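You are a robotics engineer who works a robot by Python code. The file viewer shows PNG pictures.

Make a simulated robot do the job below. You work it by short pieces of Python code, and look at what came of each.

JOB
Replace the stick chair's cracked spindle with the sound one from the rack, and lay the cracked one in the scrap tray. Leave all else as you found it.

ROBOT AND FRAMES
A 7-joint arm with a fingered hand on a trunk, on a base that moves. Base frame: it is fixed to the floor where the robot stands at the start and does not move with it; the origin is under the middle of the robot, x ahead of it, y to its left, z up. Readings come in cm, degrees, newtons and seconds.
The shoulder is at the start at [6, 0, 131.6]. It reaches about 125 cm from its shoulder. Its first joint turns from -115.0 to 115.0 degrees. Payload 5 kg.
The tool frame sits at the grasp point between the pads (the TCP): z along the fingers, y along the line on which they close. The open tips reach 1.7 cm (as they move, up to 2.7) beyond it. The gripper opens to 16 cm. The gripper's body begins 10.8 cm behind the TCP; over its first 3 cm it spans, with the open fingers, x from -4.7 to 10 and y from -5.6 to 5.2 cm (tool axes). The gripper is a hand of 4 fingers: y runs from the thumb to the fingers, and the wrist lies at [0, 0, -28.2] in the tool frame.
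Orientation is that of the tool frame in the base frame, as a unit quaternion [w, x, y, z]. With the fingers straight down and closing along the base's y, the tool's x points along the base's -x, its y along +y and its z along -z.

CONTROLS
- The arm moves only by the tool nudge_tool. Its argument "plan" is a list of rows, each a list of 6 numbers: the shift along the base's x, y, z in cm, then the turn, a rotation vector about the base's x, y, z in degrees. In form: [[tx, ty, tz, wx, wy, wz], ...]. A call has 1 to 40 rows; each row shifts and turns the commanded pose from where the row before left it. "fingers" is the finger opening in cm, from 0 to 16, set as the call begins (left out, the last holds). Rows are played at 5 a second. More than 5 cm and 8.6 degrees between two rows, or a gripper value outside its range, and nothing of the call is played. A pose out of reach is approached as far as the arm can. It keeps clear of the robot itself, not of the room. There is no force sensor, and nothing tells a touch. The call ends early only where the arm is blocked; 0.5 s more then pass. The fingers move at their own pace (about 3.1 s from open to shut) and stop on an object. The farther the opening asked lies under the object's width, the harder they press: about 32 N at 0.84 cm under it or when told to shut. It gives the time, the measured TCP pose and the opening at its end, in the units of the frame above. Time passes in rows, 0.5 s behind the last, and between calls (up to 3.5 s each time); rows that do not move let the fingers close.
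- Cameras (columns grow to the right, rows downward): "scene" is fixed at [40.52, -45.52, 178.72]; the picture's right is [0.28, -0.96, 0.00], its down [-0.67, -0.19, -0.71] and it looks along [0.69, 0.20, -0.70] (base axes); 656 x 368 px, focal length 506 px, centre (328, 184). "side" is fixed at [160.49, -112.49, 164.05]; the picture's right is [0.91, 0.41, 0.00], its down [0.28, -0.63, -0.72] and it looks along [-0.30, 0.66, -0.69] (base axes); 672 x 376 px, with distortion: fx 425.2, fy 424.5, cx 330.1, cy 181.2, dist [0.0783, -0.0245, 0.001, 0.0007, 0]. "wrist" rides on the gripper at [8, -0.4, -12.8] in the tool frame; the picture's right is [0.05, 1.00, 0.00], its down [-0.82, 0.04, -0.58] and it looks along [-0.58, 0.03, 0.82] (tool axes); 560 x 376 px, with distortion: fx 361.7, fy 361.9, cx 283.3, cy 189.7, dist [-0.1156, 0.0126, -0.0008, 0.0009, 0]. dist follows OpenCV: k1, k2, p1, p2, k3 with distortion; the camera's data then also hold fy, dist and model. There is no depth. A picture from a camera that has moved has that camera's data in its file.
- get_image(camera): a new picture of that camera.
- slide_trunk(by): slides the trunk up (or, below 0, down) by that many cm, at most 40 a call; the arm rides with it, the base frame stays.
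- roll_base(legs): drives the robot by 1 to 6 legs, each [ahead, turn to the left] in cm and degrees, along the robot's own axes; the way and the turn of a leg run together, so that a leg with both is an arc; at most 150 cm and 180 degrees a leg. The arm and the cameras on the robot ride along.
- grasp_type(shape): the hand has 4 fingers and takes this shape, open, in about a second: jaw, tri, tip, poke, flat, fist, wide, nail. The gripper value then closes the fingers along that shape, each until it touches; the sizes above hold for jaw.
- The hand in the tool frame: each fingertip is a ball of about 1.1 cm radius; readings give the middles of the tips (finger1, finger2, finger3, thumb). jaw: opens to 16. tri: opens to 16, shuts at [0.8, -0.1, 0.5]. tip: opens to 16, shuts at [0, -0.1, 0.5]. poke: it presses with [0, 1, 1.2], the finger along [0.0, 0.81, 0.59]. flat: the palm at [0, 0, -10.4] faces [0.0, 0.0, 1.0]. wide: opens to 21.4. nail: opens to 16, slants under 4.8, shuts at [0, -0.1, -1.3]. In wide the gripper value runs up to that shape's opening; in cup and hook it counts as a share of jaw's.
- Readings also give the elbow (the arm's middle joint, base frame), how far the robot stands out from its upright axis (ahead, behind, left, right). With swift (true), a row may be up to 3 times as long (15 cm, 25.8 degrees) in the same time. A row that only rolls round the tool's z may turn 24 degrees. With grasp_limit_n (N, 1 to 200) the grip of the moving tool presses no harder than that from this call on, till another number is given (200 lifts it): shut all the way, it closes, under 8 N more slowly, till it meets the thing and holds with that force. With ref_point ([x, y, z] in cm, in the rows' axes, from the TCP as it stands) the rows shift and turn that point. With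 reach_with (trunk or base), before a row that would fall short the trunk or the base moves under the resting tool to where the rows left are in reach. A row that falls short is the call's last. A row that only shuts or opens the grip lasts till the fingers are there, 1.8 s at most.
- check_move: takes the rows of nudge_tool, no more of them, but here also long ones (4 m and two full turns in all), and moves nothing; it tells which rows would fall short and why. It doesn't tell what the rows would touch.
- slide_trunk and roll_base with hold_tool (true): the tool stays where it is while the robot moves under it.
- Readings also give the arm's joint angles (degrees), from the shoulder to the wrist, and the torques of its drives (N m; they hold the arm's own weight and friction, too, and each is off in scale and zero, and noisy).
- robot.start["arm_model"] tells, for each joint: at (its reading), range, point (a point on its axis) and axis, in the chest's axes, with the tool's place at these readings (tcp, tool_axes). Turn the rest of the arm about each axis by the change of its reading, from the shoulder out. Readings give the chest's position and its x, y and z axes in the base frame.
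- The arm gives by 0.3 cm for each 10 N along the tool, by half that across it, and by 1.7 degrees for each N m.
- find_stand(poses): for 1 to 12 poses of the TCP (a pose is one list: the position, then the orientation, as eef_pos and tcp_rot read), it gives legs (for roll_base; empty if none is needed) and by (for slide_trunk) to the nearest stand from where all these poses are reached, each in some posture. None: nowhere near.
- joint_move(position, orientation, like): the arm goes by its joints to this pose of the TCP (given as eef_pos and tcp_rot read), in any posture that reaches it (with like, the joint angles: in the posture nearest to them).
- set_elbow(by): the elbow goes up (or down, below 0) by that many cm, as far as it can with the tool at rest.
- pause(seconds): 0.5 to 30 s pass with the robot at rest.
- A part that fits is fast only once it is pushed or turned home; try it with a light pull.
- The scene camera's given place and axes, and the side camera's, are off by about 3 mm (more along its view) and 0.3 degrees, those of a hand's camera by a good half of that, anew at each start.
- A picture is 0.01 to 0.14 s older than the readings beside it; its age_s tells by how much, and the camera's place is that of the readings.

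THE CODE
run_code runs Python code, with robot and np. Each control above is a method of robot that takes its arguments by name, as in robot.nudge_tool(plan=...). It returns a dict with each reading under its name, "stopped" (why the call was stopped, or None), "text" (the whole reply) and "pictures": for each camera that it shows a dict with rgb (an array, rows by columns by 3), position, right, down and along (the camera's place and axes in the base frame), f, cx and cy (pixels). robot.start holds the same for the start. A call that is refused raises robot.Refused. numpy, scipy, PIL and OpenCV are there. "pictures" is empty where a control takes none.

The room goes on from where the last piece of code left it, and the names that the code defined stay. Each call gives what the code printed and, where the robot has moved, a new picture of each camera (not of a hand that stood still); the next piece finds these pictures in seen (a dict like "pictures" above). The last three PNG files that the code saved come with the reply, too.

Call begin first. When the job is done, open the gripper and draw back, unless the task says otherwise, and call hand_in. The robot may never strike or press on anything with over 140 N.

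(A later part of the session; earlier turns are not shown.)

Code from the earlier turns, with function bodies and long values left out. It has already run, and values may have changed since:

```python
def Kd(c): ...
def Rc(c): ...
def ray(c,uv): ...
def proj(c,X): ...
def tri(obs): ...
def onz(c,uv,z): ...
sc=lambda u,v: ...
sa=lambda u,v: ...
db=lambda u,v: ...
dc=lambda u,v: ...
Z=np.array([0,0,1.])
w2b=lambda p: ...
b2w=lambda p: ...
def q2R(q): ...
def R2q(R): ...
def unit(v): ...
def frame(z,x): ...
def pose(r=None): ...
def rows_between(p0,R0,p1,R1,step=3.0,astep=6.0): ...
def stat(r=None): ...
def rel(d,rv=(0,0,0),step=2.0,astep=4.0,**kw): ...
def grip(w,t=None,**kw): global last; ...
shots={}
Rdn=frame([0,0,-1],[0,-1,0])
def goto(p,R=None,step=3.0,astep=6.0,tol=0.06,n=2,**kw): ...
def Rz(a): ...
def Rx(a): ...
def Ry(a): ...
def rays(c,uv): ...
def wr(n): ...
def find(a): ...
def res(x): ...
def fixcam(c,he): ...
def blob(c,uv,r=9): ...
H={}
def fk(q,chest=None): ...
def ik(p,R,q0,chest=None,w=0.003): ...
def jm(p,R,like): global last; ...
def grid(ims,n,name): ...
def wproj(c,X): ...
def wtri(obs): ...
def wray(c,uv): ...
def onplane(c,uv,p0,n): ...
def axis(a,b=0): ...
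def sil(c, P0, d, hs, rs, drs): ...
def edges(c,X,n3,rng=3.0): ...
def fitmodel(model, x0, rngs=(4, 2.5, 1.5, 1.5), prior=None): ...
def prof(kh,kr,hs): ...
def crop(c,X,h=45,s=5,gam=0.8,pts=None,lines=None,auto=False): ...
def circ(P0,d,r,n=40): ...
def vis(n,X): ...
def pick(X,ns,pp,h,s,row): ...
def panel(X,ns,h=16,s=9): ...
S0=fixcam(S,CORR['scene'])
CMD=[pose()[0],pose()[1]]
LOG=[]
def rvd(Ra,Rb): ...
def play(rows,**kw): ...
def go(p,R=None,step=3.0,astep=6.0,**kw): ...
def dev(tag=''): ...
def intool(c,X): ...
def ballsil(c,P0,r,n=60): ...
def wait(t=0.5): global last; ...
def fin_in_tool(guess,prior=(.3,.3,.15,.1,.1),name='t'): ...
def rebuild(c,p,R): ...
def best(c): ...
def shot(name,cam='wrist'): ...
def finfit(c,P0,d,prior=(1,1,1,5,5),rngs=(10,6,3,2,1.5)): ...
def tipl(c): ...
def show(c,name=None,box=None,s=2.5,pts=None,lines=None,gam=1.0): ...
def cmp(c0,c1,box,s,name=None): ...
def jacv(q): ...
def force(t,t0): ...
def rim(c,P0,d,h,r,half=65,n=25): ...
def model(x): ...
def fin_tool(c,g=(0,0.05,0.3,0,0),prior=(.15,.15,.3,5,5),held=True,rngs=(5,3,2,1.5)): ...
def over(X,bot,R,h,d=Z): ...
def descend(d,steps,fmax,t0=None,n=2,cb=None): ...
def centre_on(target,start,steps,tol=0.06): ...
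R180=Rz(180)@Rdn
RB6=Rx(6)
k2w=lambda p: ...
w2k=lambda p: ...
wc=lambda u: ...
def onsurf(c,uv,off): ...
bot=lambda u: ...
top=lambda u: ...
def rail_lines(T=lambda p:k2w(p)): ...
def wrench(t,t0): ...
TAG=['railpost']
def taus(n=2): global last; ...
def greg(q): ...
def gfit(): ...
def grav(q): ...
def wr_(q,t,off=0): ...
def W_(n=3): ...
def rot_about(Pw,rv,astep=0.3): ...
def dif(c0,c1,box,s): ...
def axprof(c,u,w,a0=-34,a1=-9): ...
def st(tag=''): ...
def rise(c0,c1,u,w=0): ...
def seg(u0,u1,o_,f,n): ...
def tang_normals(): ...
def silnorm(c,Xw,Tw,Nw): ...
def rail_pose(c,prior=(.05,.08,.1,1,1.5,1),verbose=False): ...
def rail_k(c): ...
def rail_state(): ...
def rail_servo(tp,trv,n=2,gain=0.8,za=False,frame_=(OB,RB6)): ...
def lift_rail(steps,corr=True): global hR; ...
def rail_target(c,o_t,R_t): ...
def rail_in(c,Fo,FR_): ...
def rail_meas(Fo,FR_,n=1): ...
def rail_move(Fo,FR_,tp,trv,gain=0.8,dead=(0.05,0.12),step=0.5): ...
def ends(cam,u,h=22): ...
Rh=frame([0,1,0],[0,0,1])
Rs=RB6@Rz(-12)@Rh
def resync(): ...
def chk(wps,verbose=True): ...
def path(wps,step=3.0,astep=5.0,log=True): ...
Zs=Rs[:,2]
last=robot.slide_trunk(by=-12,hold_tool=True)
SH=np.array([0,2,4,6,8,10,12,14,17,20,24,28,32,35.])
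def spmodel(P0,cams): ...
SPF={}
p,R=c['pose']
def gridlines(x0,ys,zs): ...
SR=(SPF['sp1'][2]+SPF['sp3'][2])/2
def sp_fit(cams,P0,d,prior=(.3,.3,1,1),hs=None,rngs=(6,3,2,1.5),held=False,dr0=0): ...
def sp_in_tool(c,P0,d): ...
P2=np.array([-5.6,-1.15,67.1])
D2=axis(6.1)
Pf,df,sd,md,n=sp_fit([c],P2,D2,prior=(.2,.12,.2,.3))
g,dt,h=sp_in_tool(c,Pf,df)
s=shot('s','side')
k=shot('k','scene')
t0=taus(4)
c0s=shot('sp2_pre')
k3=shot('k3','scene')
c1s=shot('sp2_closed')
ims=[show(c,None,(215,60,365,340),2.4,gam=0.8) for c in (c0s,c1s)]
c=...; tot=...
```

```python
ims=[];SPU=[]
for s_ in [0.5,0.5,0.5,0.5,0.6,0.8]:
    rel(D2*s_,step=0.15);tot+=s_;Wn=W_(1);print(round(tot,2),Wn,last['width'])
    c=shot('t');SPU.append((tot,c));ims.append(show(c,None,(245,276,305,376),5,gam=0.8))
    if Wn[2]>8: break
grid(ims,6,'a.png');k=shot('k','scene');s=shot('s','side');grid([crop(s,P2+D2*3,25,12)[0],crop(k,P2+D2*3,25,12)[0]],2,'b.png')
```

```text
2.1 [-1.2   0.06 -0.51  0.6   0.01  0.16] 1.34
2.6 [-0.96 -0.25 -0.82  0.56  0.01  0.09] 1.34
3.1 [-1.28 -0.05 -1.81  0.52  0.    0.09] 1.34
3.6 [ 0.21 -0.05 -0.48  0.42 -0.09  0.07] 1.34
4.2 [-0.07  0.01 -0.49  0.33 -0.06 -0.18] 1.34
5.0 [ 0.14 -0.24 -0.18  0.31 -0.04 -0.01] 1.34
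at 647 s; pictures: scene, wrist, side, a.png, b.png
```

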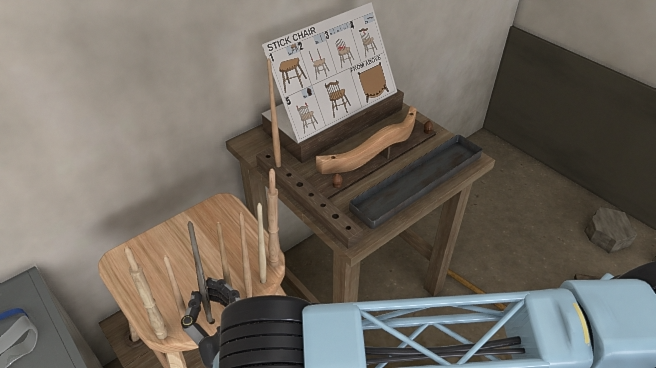

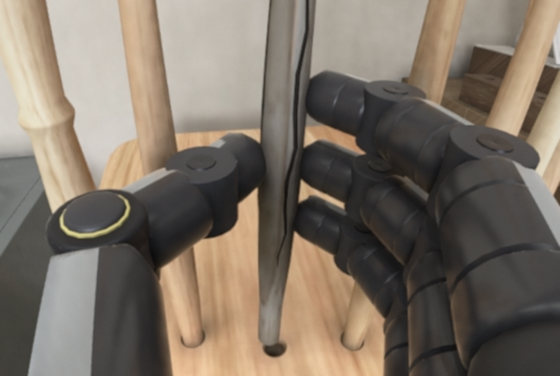

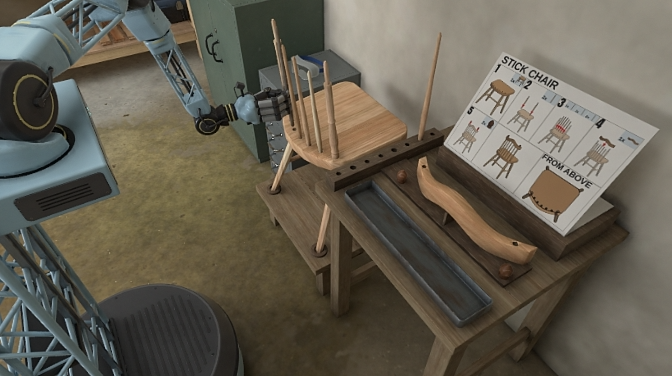

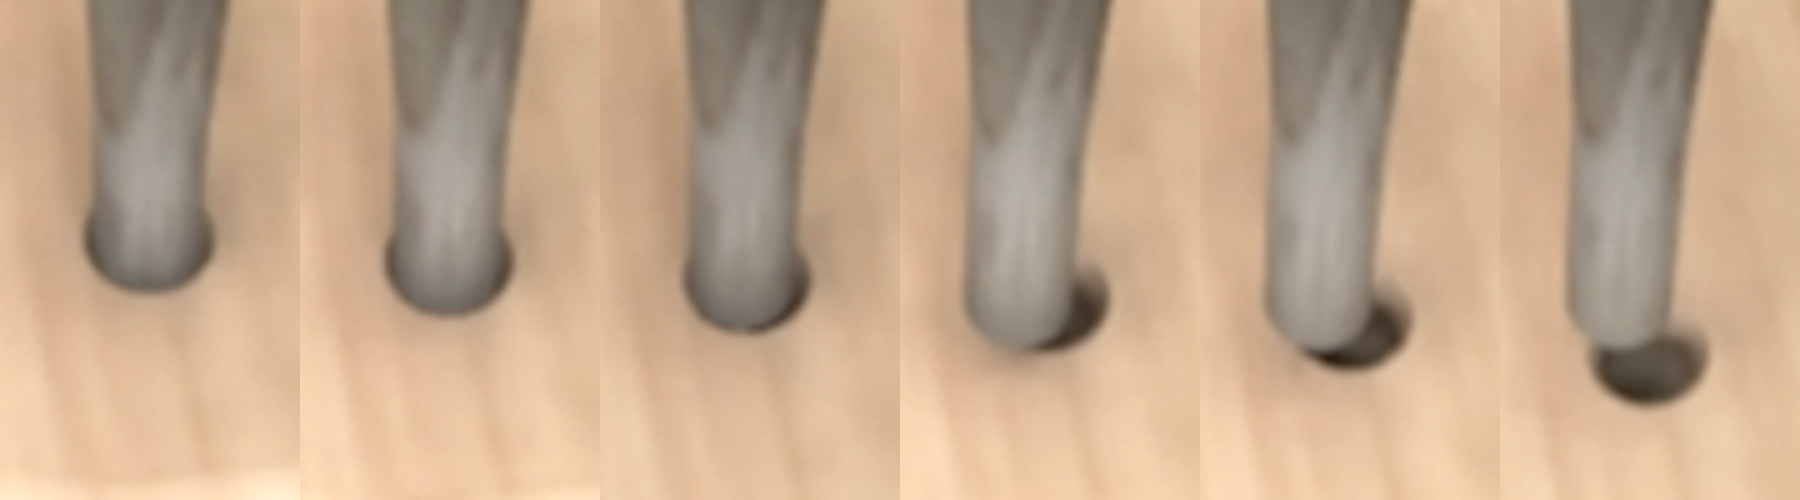

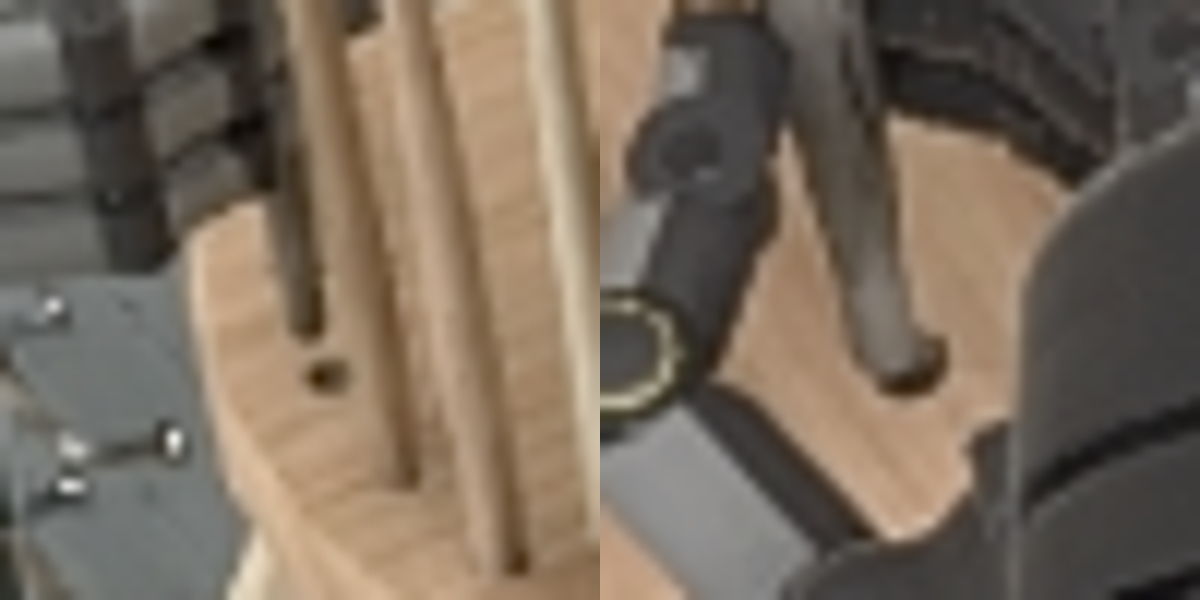

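```python
rel(D2*1.2,step=0.5)
HV=[]
for dd in [2.5,3,4,5]:
    rel(-Zs*dd+[0,0,0.1*dd],step=1.0);wait();HV.append(shot('t'))
obs=[]
for c in [SPU[-1][1]]+HV:
    b=blob(c,wproj(c,P2)[0],16);print(b, None if b is None else onplane(c,b,[0,0,67.1],Z))
grid([crop(c,P2,18,10,lines=[circ(P2,Z,0.8)])[0] for c in HV],4,'a.png');stat()
Rt=Rz(-90)@Rdn
wps=[([10,-21,88],RB6@Rz(-5)@Rh),([30,-18,94],Rz(-3)@Rh),([48,-8,98],Rz(-18)@Rh),([50,-6,100],Rz(-18)@Rx(45)@R180),([50,-6,102],Rz(-18)@R180),([69.85,-4,100],Rz(-140)@Rdn),([69.85,-4,88],Rt)]
chk(wps+[([69.85,-4,77],Rt)])
```

```text
[274.83 349.91] [-5.63 -1.11 67.1 ]
None None
None None
None None
None None
t 654.3 p [ -8.78 -17.44  82.94] x [0.002, -0.101, 0.995] z [0.205, 0.974, 0.099] w 1.34 stop None
   q [-63.3, 80.7, -6.0, 103.9, 74.3, -91.3, 97.3] tau [3.52, -38.11, -5.36, -1.58, -0.24, -2.83, 0.15] elb [-16.48 -49.29 125.88] chest z 122.43
every row is in reach
at 654 s; pictures: scene, wrist, side, a.png
```

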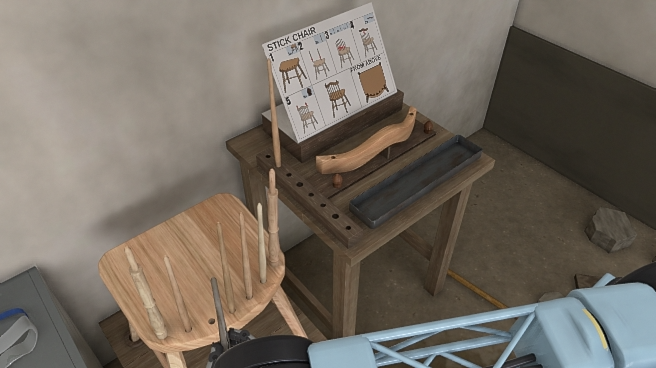

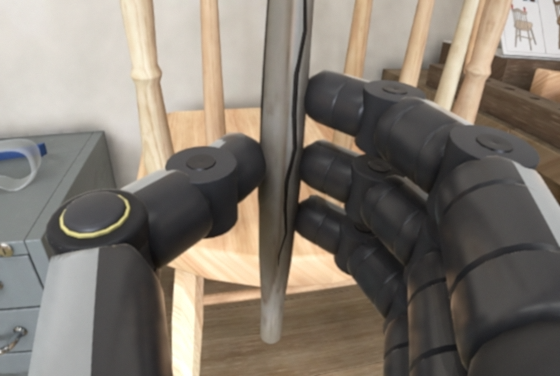

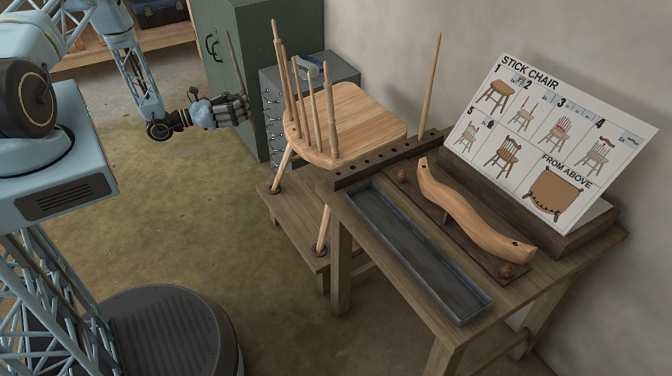

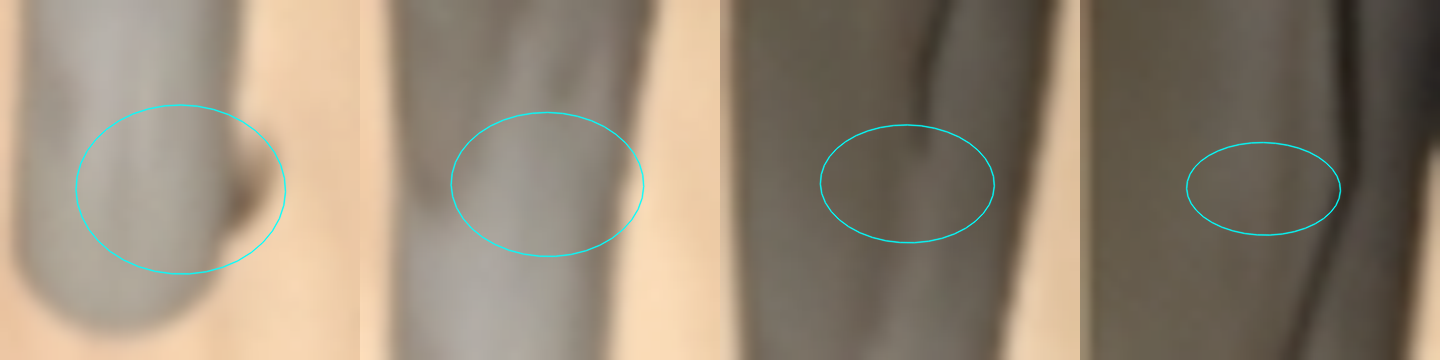

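```python
k=shot('k','scene');s=shot('s','side');c=shot('old_held');shots['k_old']=k;shots['s_old']=s
path(wps,step=2.5,astep=4)
wait();c=shot('t');k=shot('k','scene');s=shot('s','side')
grid([show(k,None,(330,90,510,250),4.5),show(s,None,(340,170,520,330),4.5)],2,'a.png')
```

```text
every row is in reach
t 656.4 p [  9.99 -21.13  87.97] x [0.001, -0.105, 0.994] z [0.084, 0.991, 0.105] w 1.35 stop None
   q [-59.7, 80.3, -13.4, 131.1, 62.9, -98.9, 124.2] tau [3.95, -30.86, -7.63, 4.81, 0.66, -2.19, 0.29] elb [-14.29 -46.24 125.56] chest z 121.35
t 658.7 p [ 30.12 -18.16  94.07] x [-0.001, -0.004, 1.0] z [0.046, 0.999, 0.004] w 1.35 stop None
   q [-46.5, 87.3, -32.6, 142.3, 40.1, -104.7, 145.2] tau [3.08, -28.15, -11.69, 7.3, 1.18, -1.51, 0.19] elb [ -6.53 -36.21 122.13] chest z 123.44
t 661.1 p [48.08 -8.16 98.02] x [-0.001, -0.004, 1.0] z [0.308, 0.951, 0.004] w 1.29 stop None
   q [-33.6, 82.5, -47.2, 133.1, 28.4, -88.1, 144.4] tau [4.18, -30.73, -16.66, 2.52, 1.13, -1.5, 0.19] elb [  3.32 -29.   125.91] chest z 122.62
t 664.0 p [50.07 -6.15 99.98] x [0.221, 0.672, 0.707] z [0.216, 0.673, -0.708] w 1.3 stop None
   q [-26.7, 49.3, -54.8, 128.1, -40.5, -40.7, 153.3] tau [3.82, -29.44, -14.26, -7.88, 0.37, -0.74, 0.28] elb [ 13.5  -35.45 152.92] chest z 122.64
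t 668.8 p [ 50.13  -6.08 101.98] x [0.31, 0.951, -0.004] z [-0.008, -0.001, -1.0] w 1.29 stop None
   q [36.4, 40.3, 25.3, 96.8, -21.3, 48.1, 106.0] tau [3.55, -35.9, 5.91, -13.14, -0.3, 0.15, 0.25] elb [ 47.73 -42.87 158.33] chest z 122.46
t 672.2 p [ 70.03  -4.05 100.14] x [-0.645, 0.764, 0.0] z [-0.002, -0.002, -1.0] w 1.29 stop None
   q [52.4, 53.6, 36.3, 77.6, -33.6, 59.7, 39.4] tau [3.43, -41.44, 9.35, -13.32, -0.45, 0.0, 0.24] elb [ 60.14 -44.57 148.61] chest z 121.75
t 675.3 p [69.84 -4.18 87.99] x [-1.0, 0.003, 0.001] z [-0.001, -0.002, -1.0] w 1.29 stop None
   q [55.1, 64.8, 41.9, 77.7, -47.2, 55.6, -2.7] tau [3.52, -43.15, 12.76, -10.88, -0.39, -0.04, 0.25] elb [ 64.9  -43.34 139.9 ] chest z 121.63
at 676 s; pictures: scene, wrist, side, a.png
```

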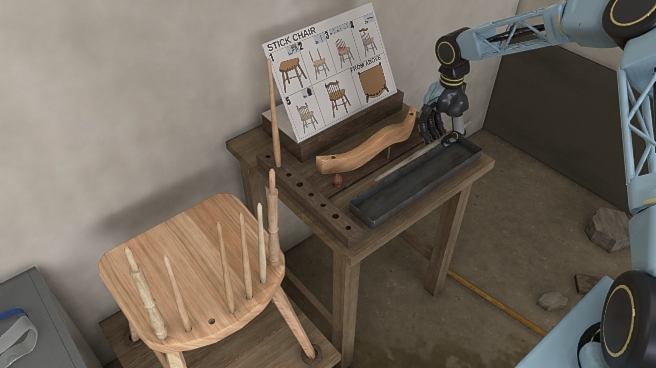

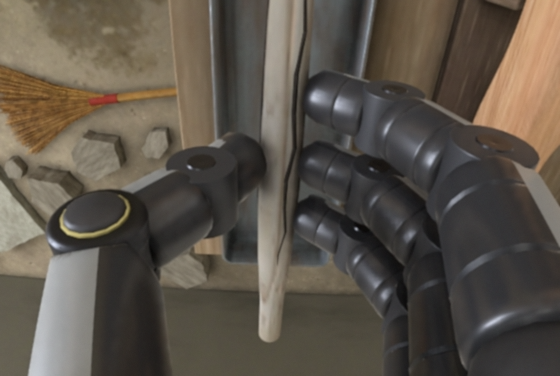

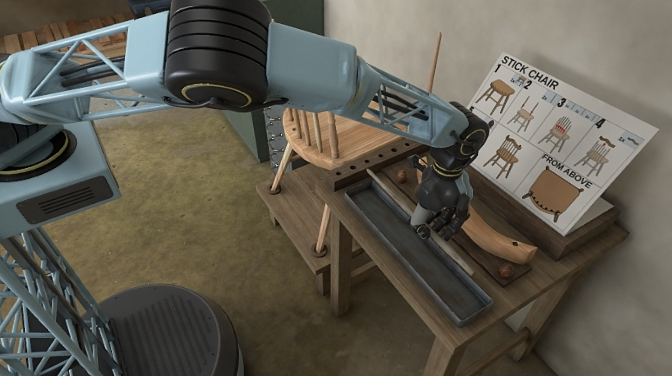

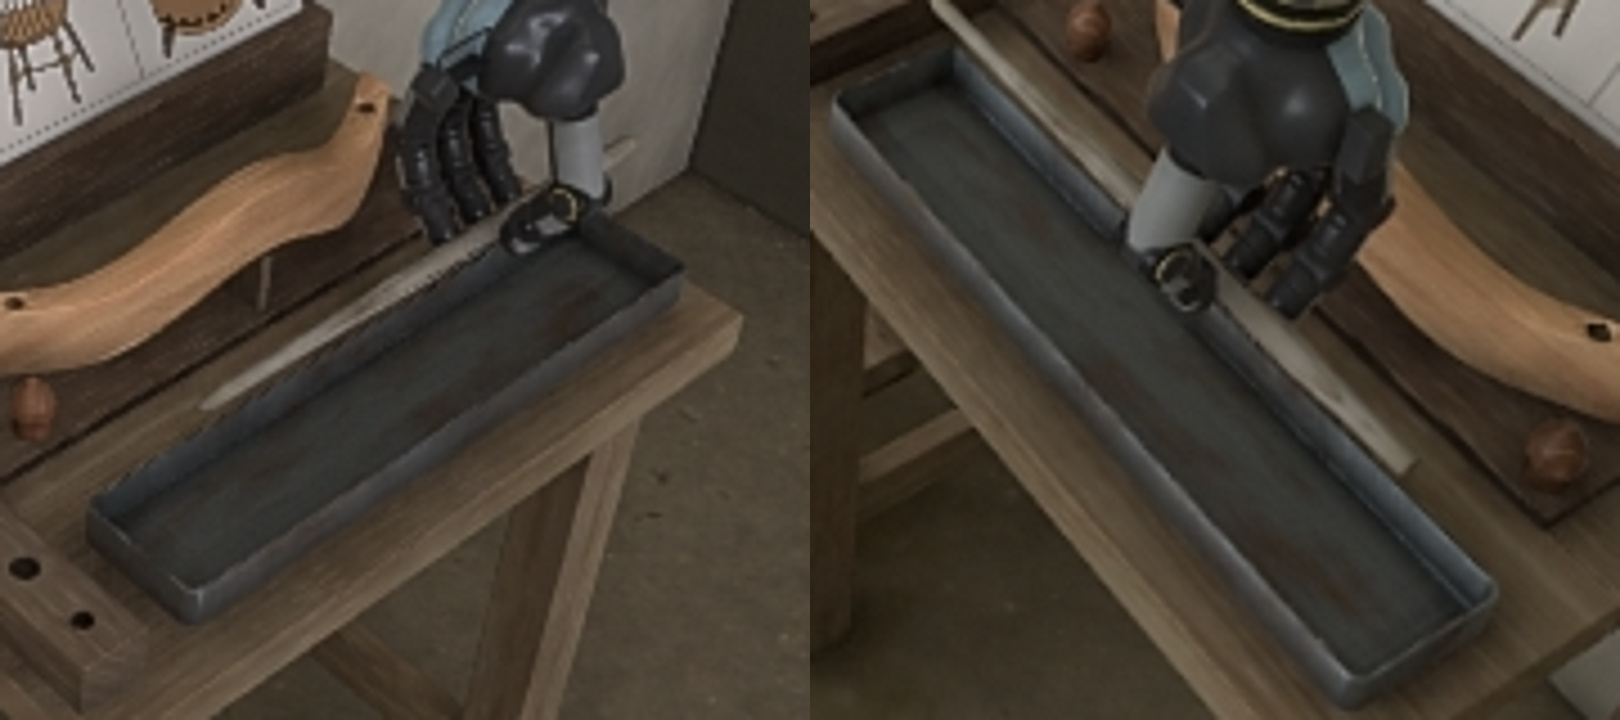

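```python
et,e1=wtri([(k,(330+203/4.5,90+407/4.5)),(s,(340+125/4.5,170+3/4.5))]);ef,e2=wtri([(k,(330+633/4.5,90+146/4.5)),(s,(340+598/4.5,170+468/4.5))]);print(et,e1,ef,e2,np.linalg.norm(et-ef))
trayrim=[np.array([[40.95,-8.8,77.6],[40.95,0.68,77.6],[86.63,0.68,77.6],[86.63,-8.8,77.6],[40.95,-8.8,77.6]])]
trayrim=[np.vstack([np.linspace(a,b,20) for a,b in zip(trayrim[0][:-1],trayrim[0][1:])])]
d=ef-et;yaw=np.degrees(np.arctan2(d[1],d[0]));pit=np.degrees(np.arctan2(d[2],d[0]));print(yaw,pit)
go(CMD[0]+[63.8-(et[0]+ef[0])/2,0.05,-7],Rz(-yaw)@Ry(pit-1.0)@CMD[1],step=1.5);wait();dev();c=shot('t')
show(c,'a.png',None,2.5,lines=trayrim,gam=0.8);
```

```text
[44.85 -4.23 86.89] [0.04 0.04] [83.22 -4.67 87.37] [0.01 0.01] 38.37867012702427
-0.6603699296609288 0.7070000191917375
 p [69.74 -4.04 81.07] dev [ 0.12 -0.09  0.07] rot [ 0.1  -0.04  0.2 ] w 1.29 tau [2.87, -42.79, 12.73, -9.95, -0.33, -0.1, 0.23]
at 678 s; pictures: scene, wrist, side, a.png
```

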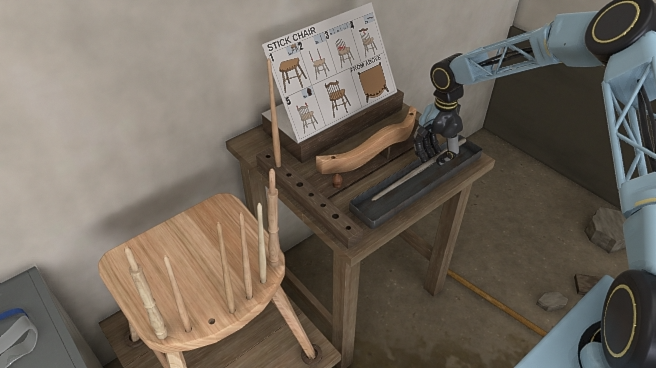

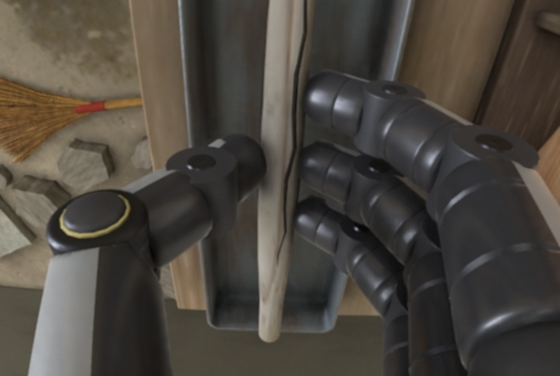

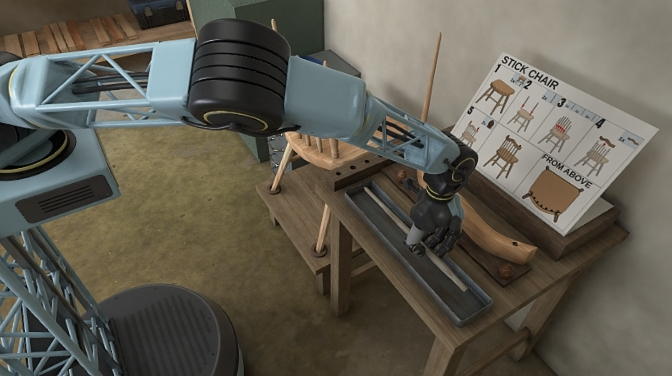

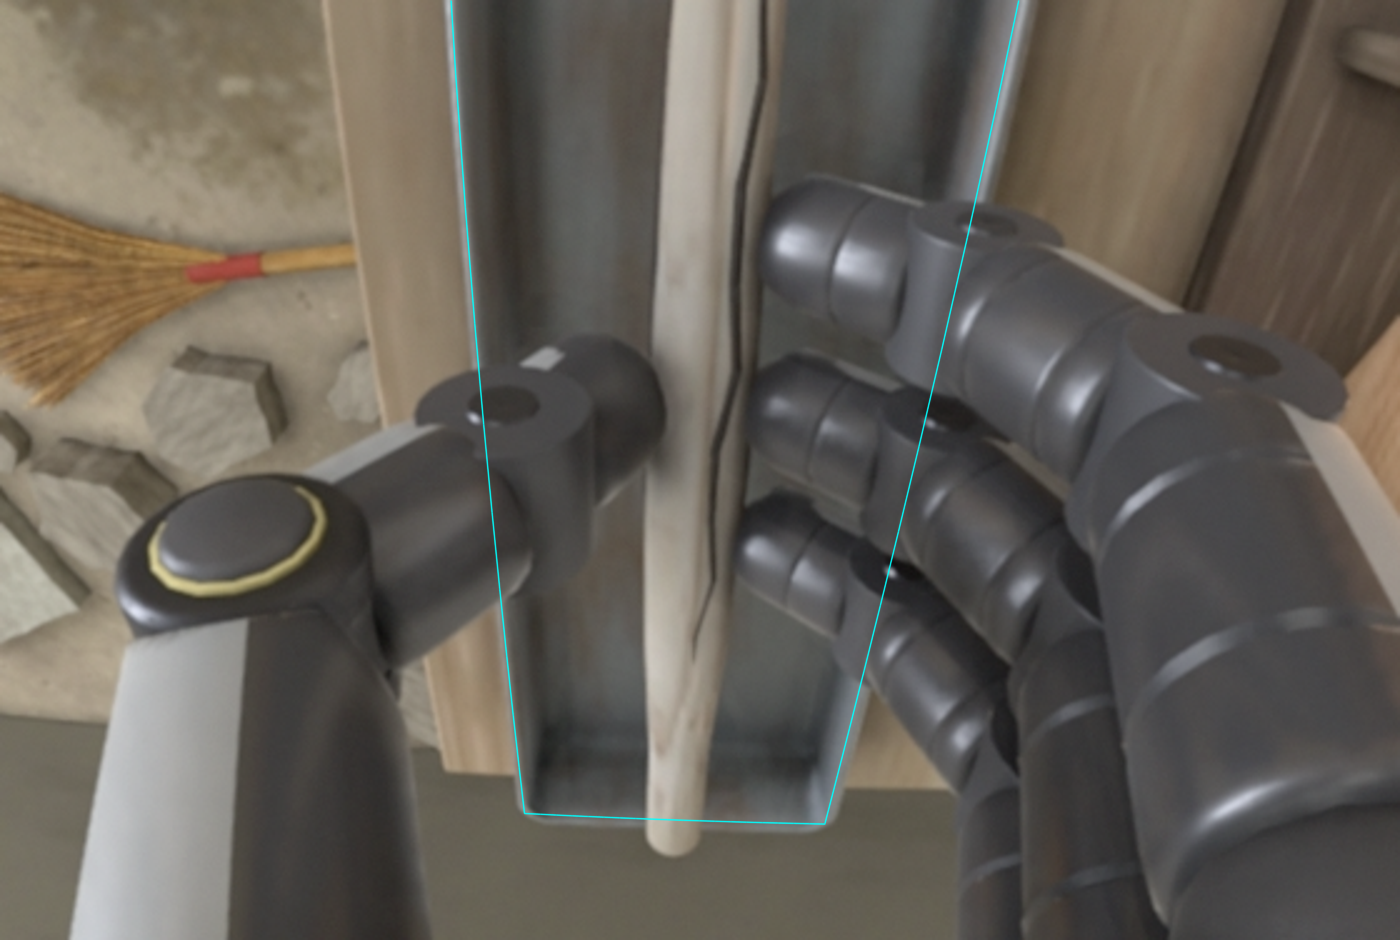

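```python
rel([0,-0.05,-3.0],step=0.6);W0=W_(4)
for s_ in [0.5,0.4,0.3,0.25,0.2]:
    rel([0,0,-s_],step=0.15);Wn=W_(2)-W0;print(pose()[0],Wn[:3])
    if Wn[2]<-1.5: break
a=show(shot('t'),None,None,1.5,gam=0.7)
grip(2.2,1.0);print(last['fingertips'],W_(2)-W0);b=show(shot('t'),None,None,1.5,gam=0.7)
grid([a,b],2,'a.png')
```

```text
[69.69 -4.09 77.64] [-0.15 -0.61  0.22]
[69.74 -4.13 77.28] [-0.31 -0.68  0.59]
[69.74 -4.24 76.85] [-0.72 -0.52 -0.02]
[69.77 -4.13 76.8 ] [-0.28 -0.38  0.5 ]
[69.73 -4.21 76.47] [-0.32 -0.5   0.24]
[[3.04, 1.85, 0.68], [0.03, 1.85, 0.65], [-2.97, 1.83, 0.6], [-0.01, -2.38, 0.41]] [ 1.33  1.37 -7.48  0.17  0.15  0.08]
at 695 s; pictures: scene, wrist, side, a.png
```

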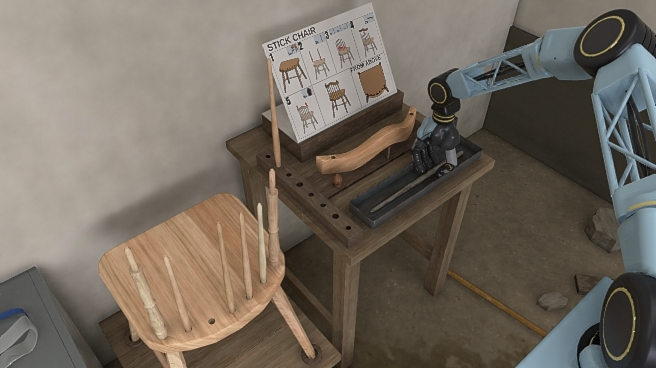

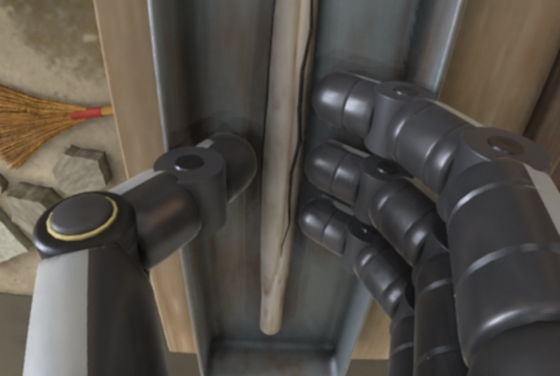

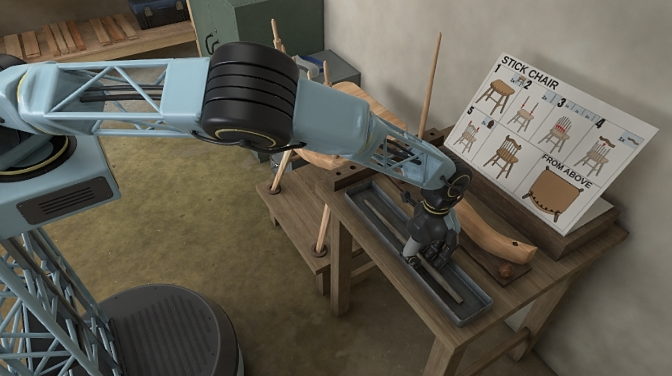

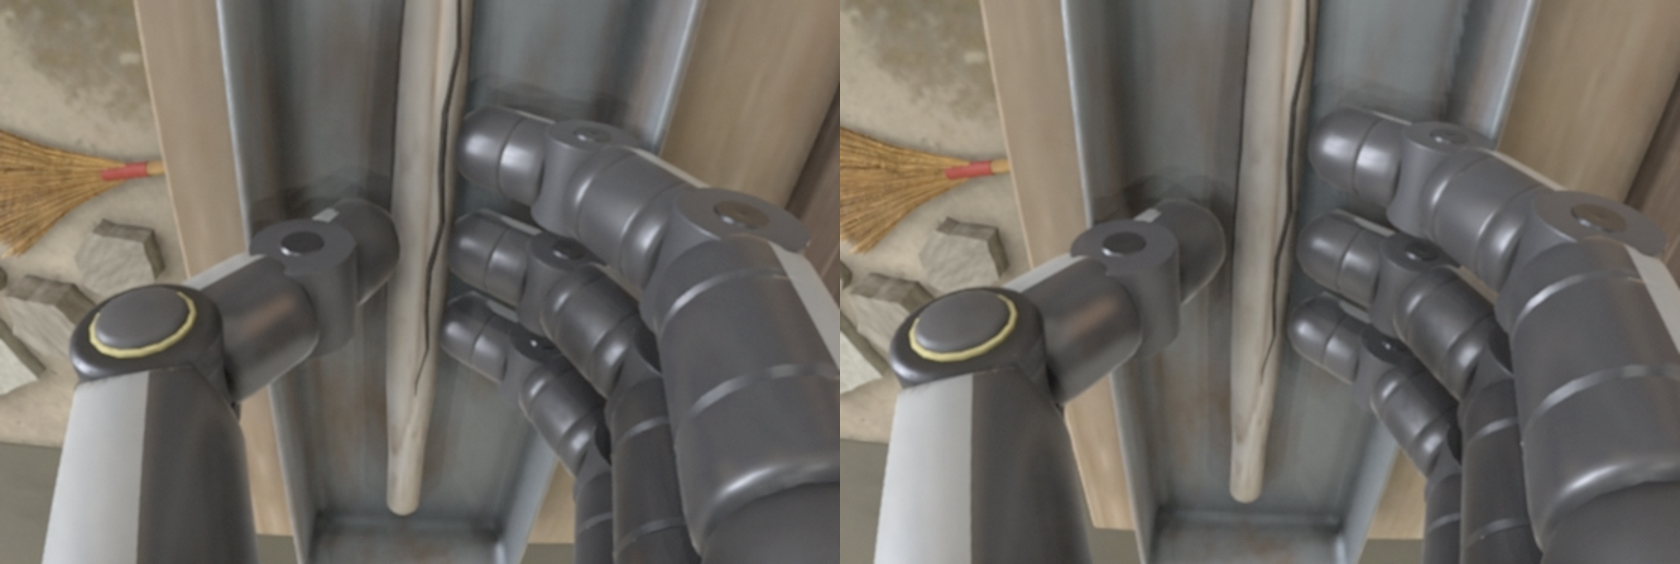

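```python
rel([0,0,3],step=0.5);rel([0,0,9],step=2);grip(8,0.5);TAG[0]='free';taus(2)
k=shot('k','scene');s=shot('s','side');cmp(S0,k,(335,120,500,240),3.5,'b.png')
NS=np.array([33.83,24.71,78.2])
wps=[([66,-4,100],Rz(-140)@Rdn),([50,-6,102],Rz(-18)@R180),([50,-6,100],Rz(-18)@Rx(45)@R180),([48,-4,96],Rz(-15)@Rh),([34,6,90],Rh)]
chk(wps+[(NS+[0,-0.5,10],Rh),(NS+[0,-0.5,18],Rh)])
path(wps)
```

```text
every row is in reach
every row is in reach
t 703.5 p [ 66.17  -4.19 100.21] x [-0.641, 0.768, -0.004] z [0.004, -0.003, -1.0] w 7.89 stop None
   q [50.8, 51.6, 36.1, 81.8, -33.4, 57.5, 43.0] tau [3.97, -39.33, 10.4, -13.15, -0.46, 0.12, 0.19] elb [ 58.57 -44.45 149.99] chest z 121.86
t 706.9 p [ 50.14  -6.18 102.08] x [0.308, 0.951, 0.004] z [0.002, 0.003, -1.0] w 7.89 stop None
   q [36.2, 39.3, 25.2, 96.9, -21.3, 48.4, 106.1] tau [3.57, -34.17, 6.45, -13.35, -0.34, 0.07, 0.24] elb [ 47.41 -43.46 157.94] chest z 121.69
t 710.0 p [ 50.16  -6.21 100.24] x [0.218, 0.671, 0.708] z [0.216, 0.674, -0.706] w 7.88 stop None
   q [0.0, 33.6, -21.6, 128.2, -19.6, -26.9, 115.7] tau [3.32, -28.29, -5.15, -9.46, -0.15, -1.76, 0.18] elb [ 29.98 -41.48 161.32] chest z 121.69
t 713.2 p [48.3 -4.2 96.2] x [0.002, 0.003, 1.0] z [0.261, 0.965, -0.004] w 7.88 stop None
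   q [-1.6, 63.2, -18.6, 128.2, 7.5, -97.5, 107.8] tau [3.96, -34.01, -7.16, -1.84, 0.16, -2.63, 0.24] elb [ 28.27 -25.74 140.48] chest z 121.66
t 715.5 p [34.16  5.86 90.24] x [-0.006, 0.0, 1.0] z [0.003, 1.0, -0.0] w 7.88 stop None
   q [-8.4, 70.2, -15.8, 114.2, 2.8, -92.9, 104.7] tau [3.59, -37.97, -7.19, -3.59, 0.12, -2.38, 0.28] elb [ 22.2  -24.44 135.07] chest z 121.89
at 716 s; pictures: scene, wrist, side, b.png
```

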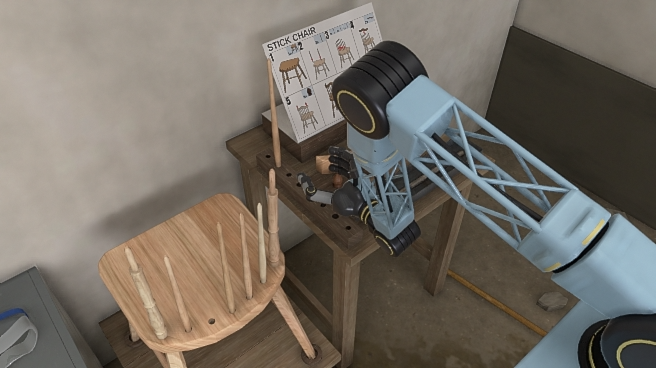

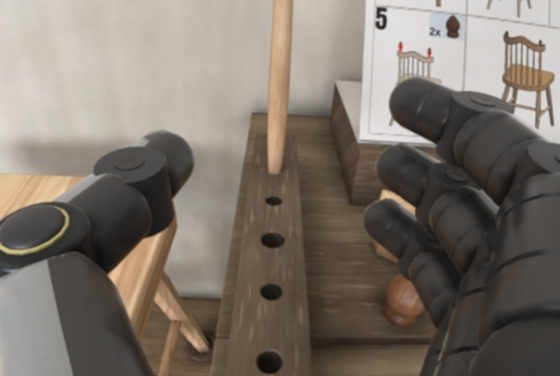

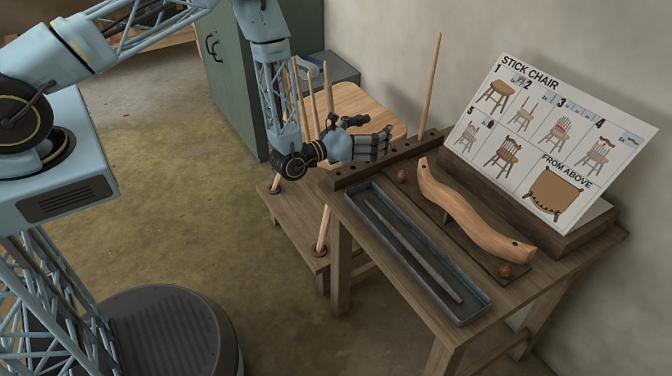

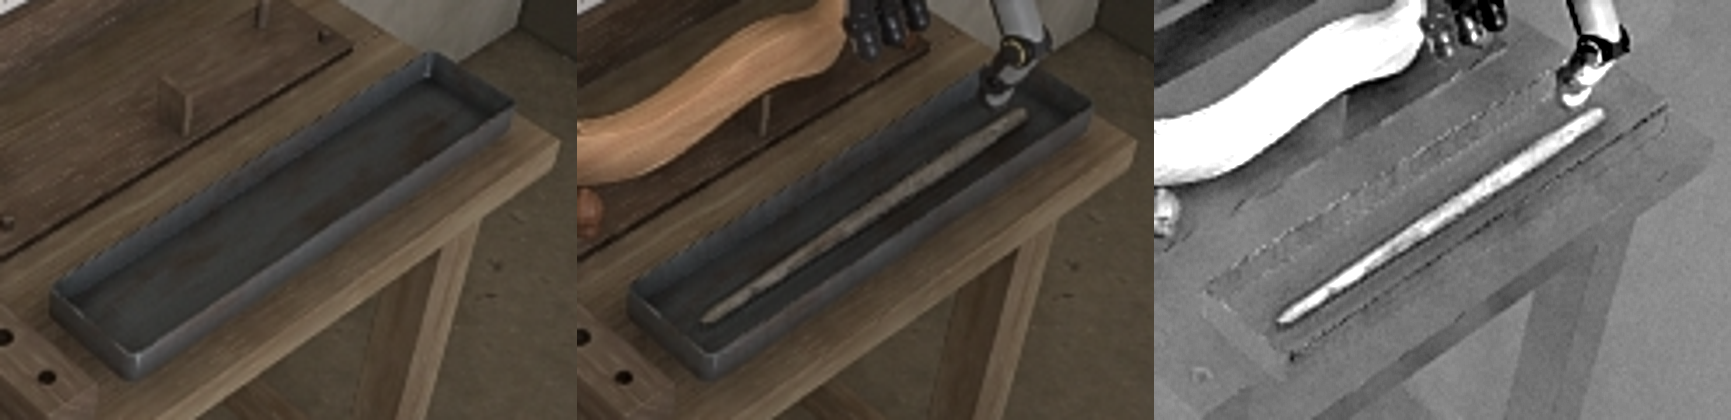

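```python
wait();c=shot('t')
for h in ['h3','h4','h5','h6']:
    X=b2w(H[h]);b=blob(c,wproj(c,X)[0],16);print(h,None if b is None else onplane(c,b,[0,0,78.21],Z)-X)
N0=np.array([33.85,24.7,78.8])
grip(3.4,0.5)
go(N0+[0,-10,10]-[0.15,-0.1,0.2],Rh,step=1.5)
for dist in [6,3.0,0.45]:
    wait();c=shot('t');Pf,df,sd,md,n=sp_fit([c,shot('k','scene'),shot('s','side')],N0,Z,prior=(.2,.08,.3,.3));g,dt,h=sp_in_tool(c,Pf,df);print(Pf,'tool',g,np.round(dt,3).tolist(),h,sd,md,n)
    rel(CMD[1]@np.array([10-h,g[1]-0.0,g[2]-dist]),step=0.7)
wait();c=shot('new_pre');Pf,df,sd,md,n=sp_fit([c,shot('k','scene'),shot('s','side')],N0,Z,prior=(.2,.08,.3,.3));g,dt,h=sp_in_tool(c,Pf,df);print(Pf,'tool',g,np.round(dt,3).tolist(),h,sd,md,n);dev();stat()
show(c,'a.png',(120,0,460,376),2.8,pts=c['sil'],lines=tipl(c),gam=0.8)
grid([crop(shots['s'],N0+Z*10,35,9,lines=[N0+np.outer([0,30],Z)]+tipl(c)[:0])[0],crop(shots['k'],N0+Z*10,35,9)[0]],2,'b.png')
```

```text
h3 None
h4 [ 0.05 -0.14  0.  ]
h5 [ 0.03 -0.16 -0.  ]
h6 [ 0.05 -0.14 -0.01]
[33.87 24.73 78.8 ] tool [ 0.    0.06 10.16] [1.0, 0.006, 0.003] 9.947102931502004 [0.   0.01 0.08 0.04] 0.15968877666499934 411
[33.9 24.8 78.8] tool [-0.   -0.02  5.89] [1.0, 0.008, -0.003] 10.006463163419484 [0.   0.02 0.09 0.05] 0.2509014539886692 402
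[33.91 25.27 78.8 ] tool [-0.    0.08  3.32] [1.0, 0.01, -0.027] 9.971997064490624 [0.   0.02 0.11 0.05] 0.33333243185353717 384
[33.82 24.42 78.8 ] tool [-0.   -0.09  0.14] [1.0, 0.006, 0.02] 10.023226544188251 [0.   0.02 0.12 0.03] 0.2927260210035134 358
 p [33.92 24.51 88.84] dev [ 0.1  -0.21  0.17] rot [-0.04 -0.25 -0.08] w 3.38 tau [3.42, -44.3, -6.6, -9.51, 0.06, -2.58, 0.31]
t 727.1 p [33.92 24.51 88.84] x [-0.004, 0.001, 1.0] z [0.001, 1.0, -0.001] w 3.38 stop None
   q [-6.5, 76.1, -15.6, 85.6, 2.6, -70.5, 104.0] tau [3.42, -44.3, -6.6, -9.51, 0.06, -2.58, 0.31] elb [ 23.56 -22.9  129.61] chest z 121.75
at 727 s; pictures: scene, wrist, side, a.png, b.png
```

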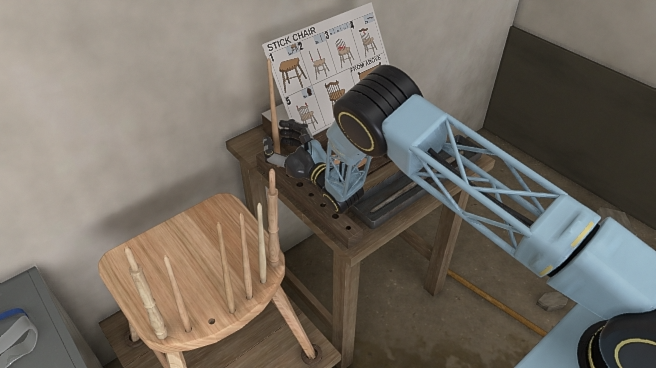

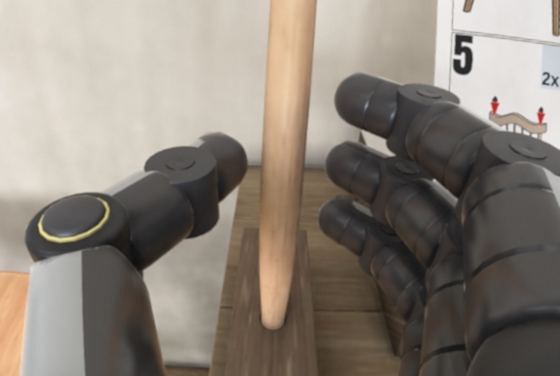

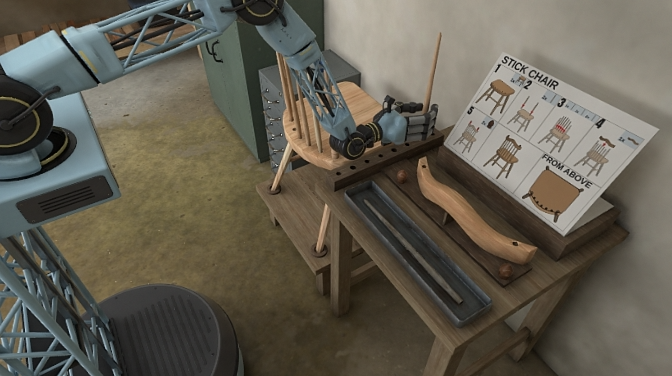

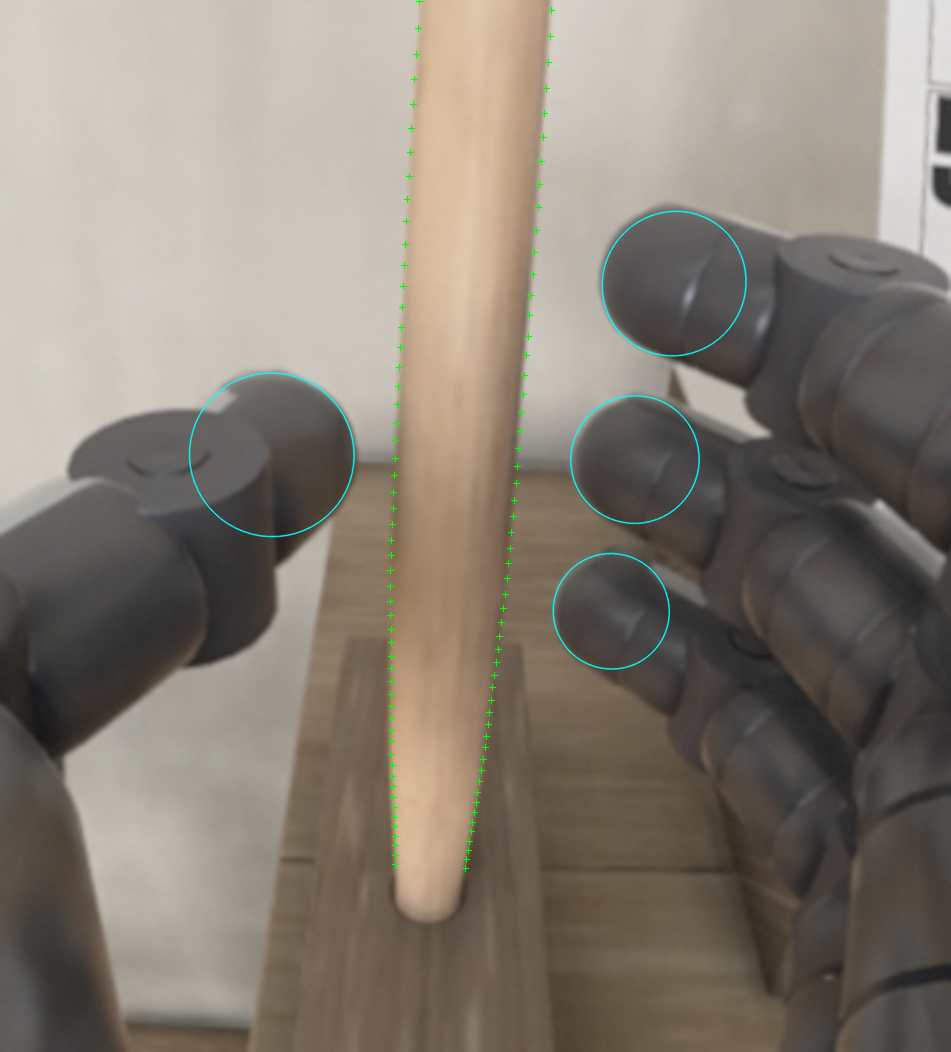

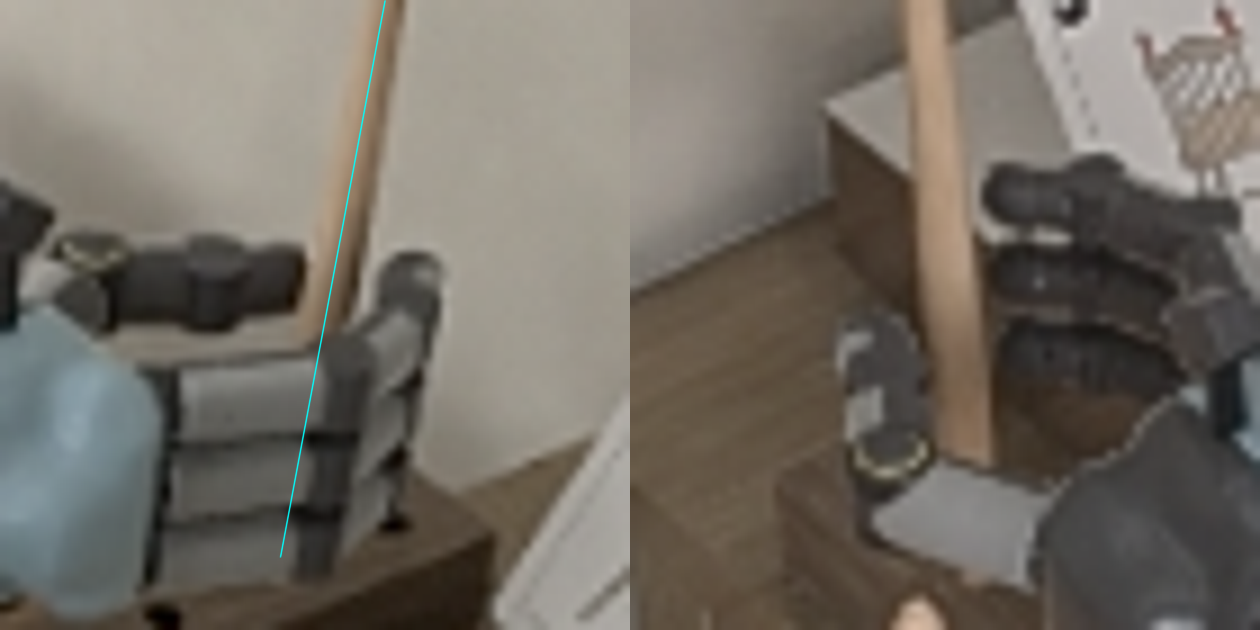

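```python
print('near rim in tool',intool(c,onplane(c,(120+428/2.8,923/2.8),[0,0,78.21],Z)))
rel(CMD[1]@np.array([0,-0.05,-0.36]));wait();c=shot('new_pre');print(intool(c,[33.87,24.57,88.8]))
t0=taus(4);TAG[0]='sp';WZ=wr_(np.array(last['joint angles']),t0)
grip(0,1.5,grasp_limit_n=28);print(W_(3),LOG[-1],last['fingertips'],last['width']);c1n=shot('new_closed')
ims=[show(x_,None,(215,0,365,376),2.4,gam=0.8) for x_ in (c,c1n)];tot=0
for s_ in [0.4,0.6,1.0,1.0,1.0]:
    rel(Z*s_,step=0.2);tot+=s_;Wn=W_(2);print(round(tot,2),Wn,last['width'])
    if tot>1.5: ims.append(show(shot('t'),None,(215,0,365,376),2.4,gam=0.8))
    if Wn[2]>12: break
grid(ims,5,'a.png')
```

```text
near rim in tool [-10.61  -0.15  -0.69]
[-0.01  0.02  0.31]
[-0.15 -0.05 -0.44  0.15 -0.06 -0.22] [ 0.16 -0.13  0.09 -0.08 -0.32 -0.15] [[2.97, 1.49, 0.61], [0.01, 1.59, 0.62], [-2.97, 1.65, 0.6], [-0.02, -1.94, 0.47]] 1.3
0.4 [-0.   -0.23 -0.33  0.32 -0.05 -0.29] 1.3
1.0 [-0.15 -0.34  0.26  0.08 -0.06 -0.28] 1.33
2.0 [ 0.3  -0.86  0.13  0.29 -0.08 -0.24] 1.33
3.0 [-0.12 -0.45 -0.78  0.25 -0.05 -0.15] 1.31
4.0 [ 0.25  0.04 -0.36  0.32 -0.01  0.04] 1.31
at 746 s; pictures: scene, wrist, side, a.png
```

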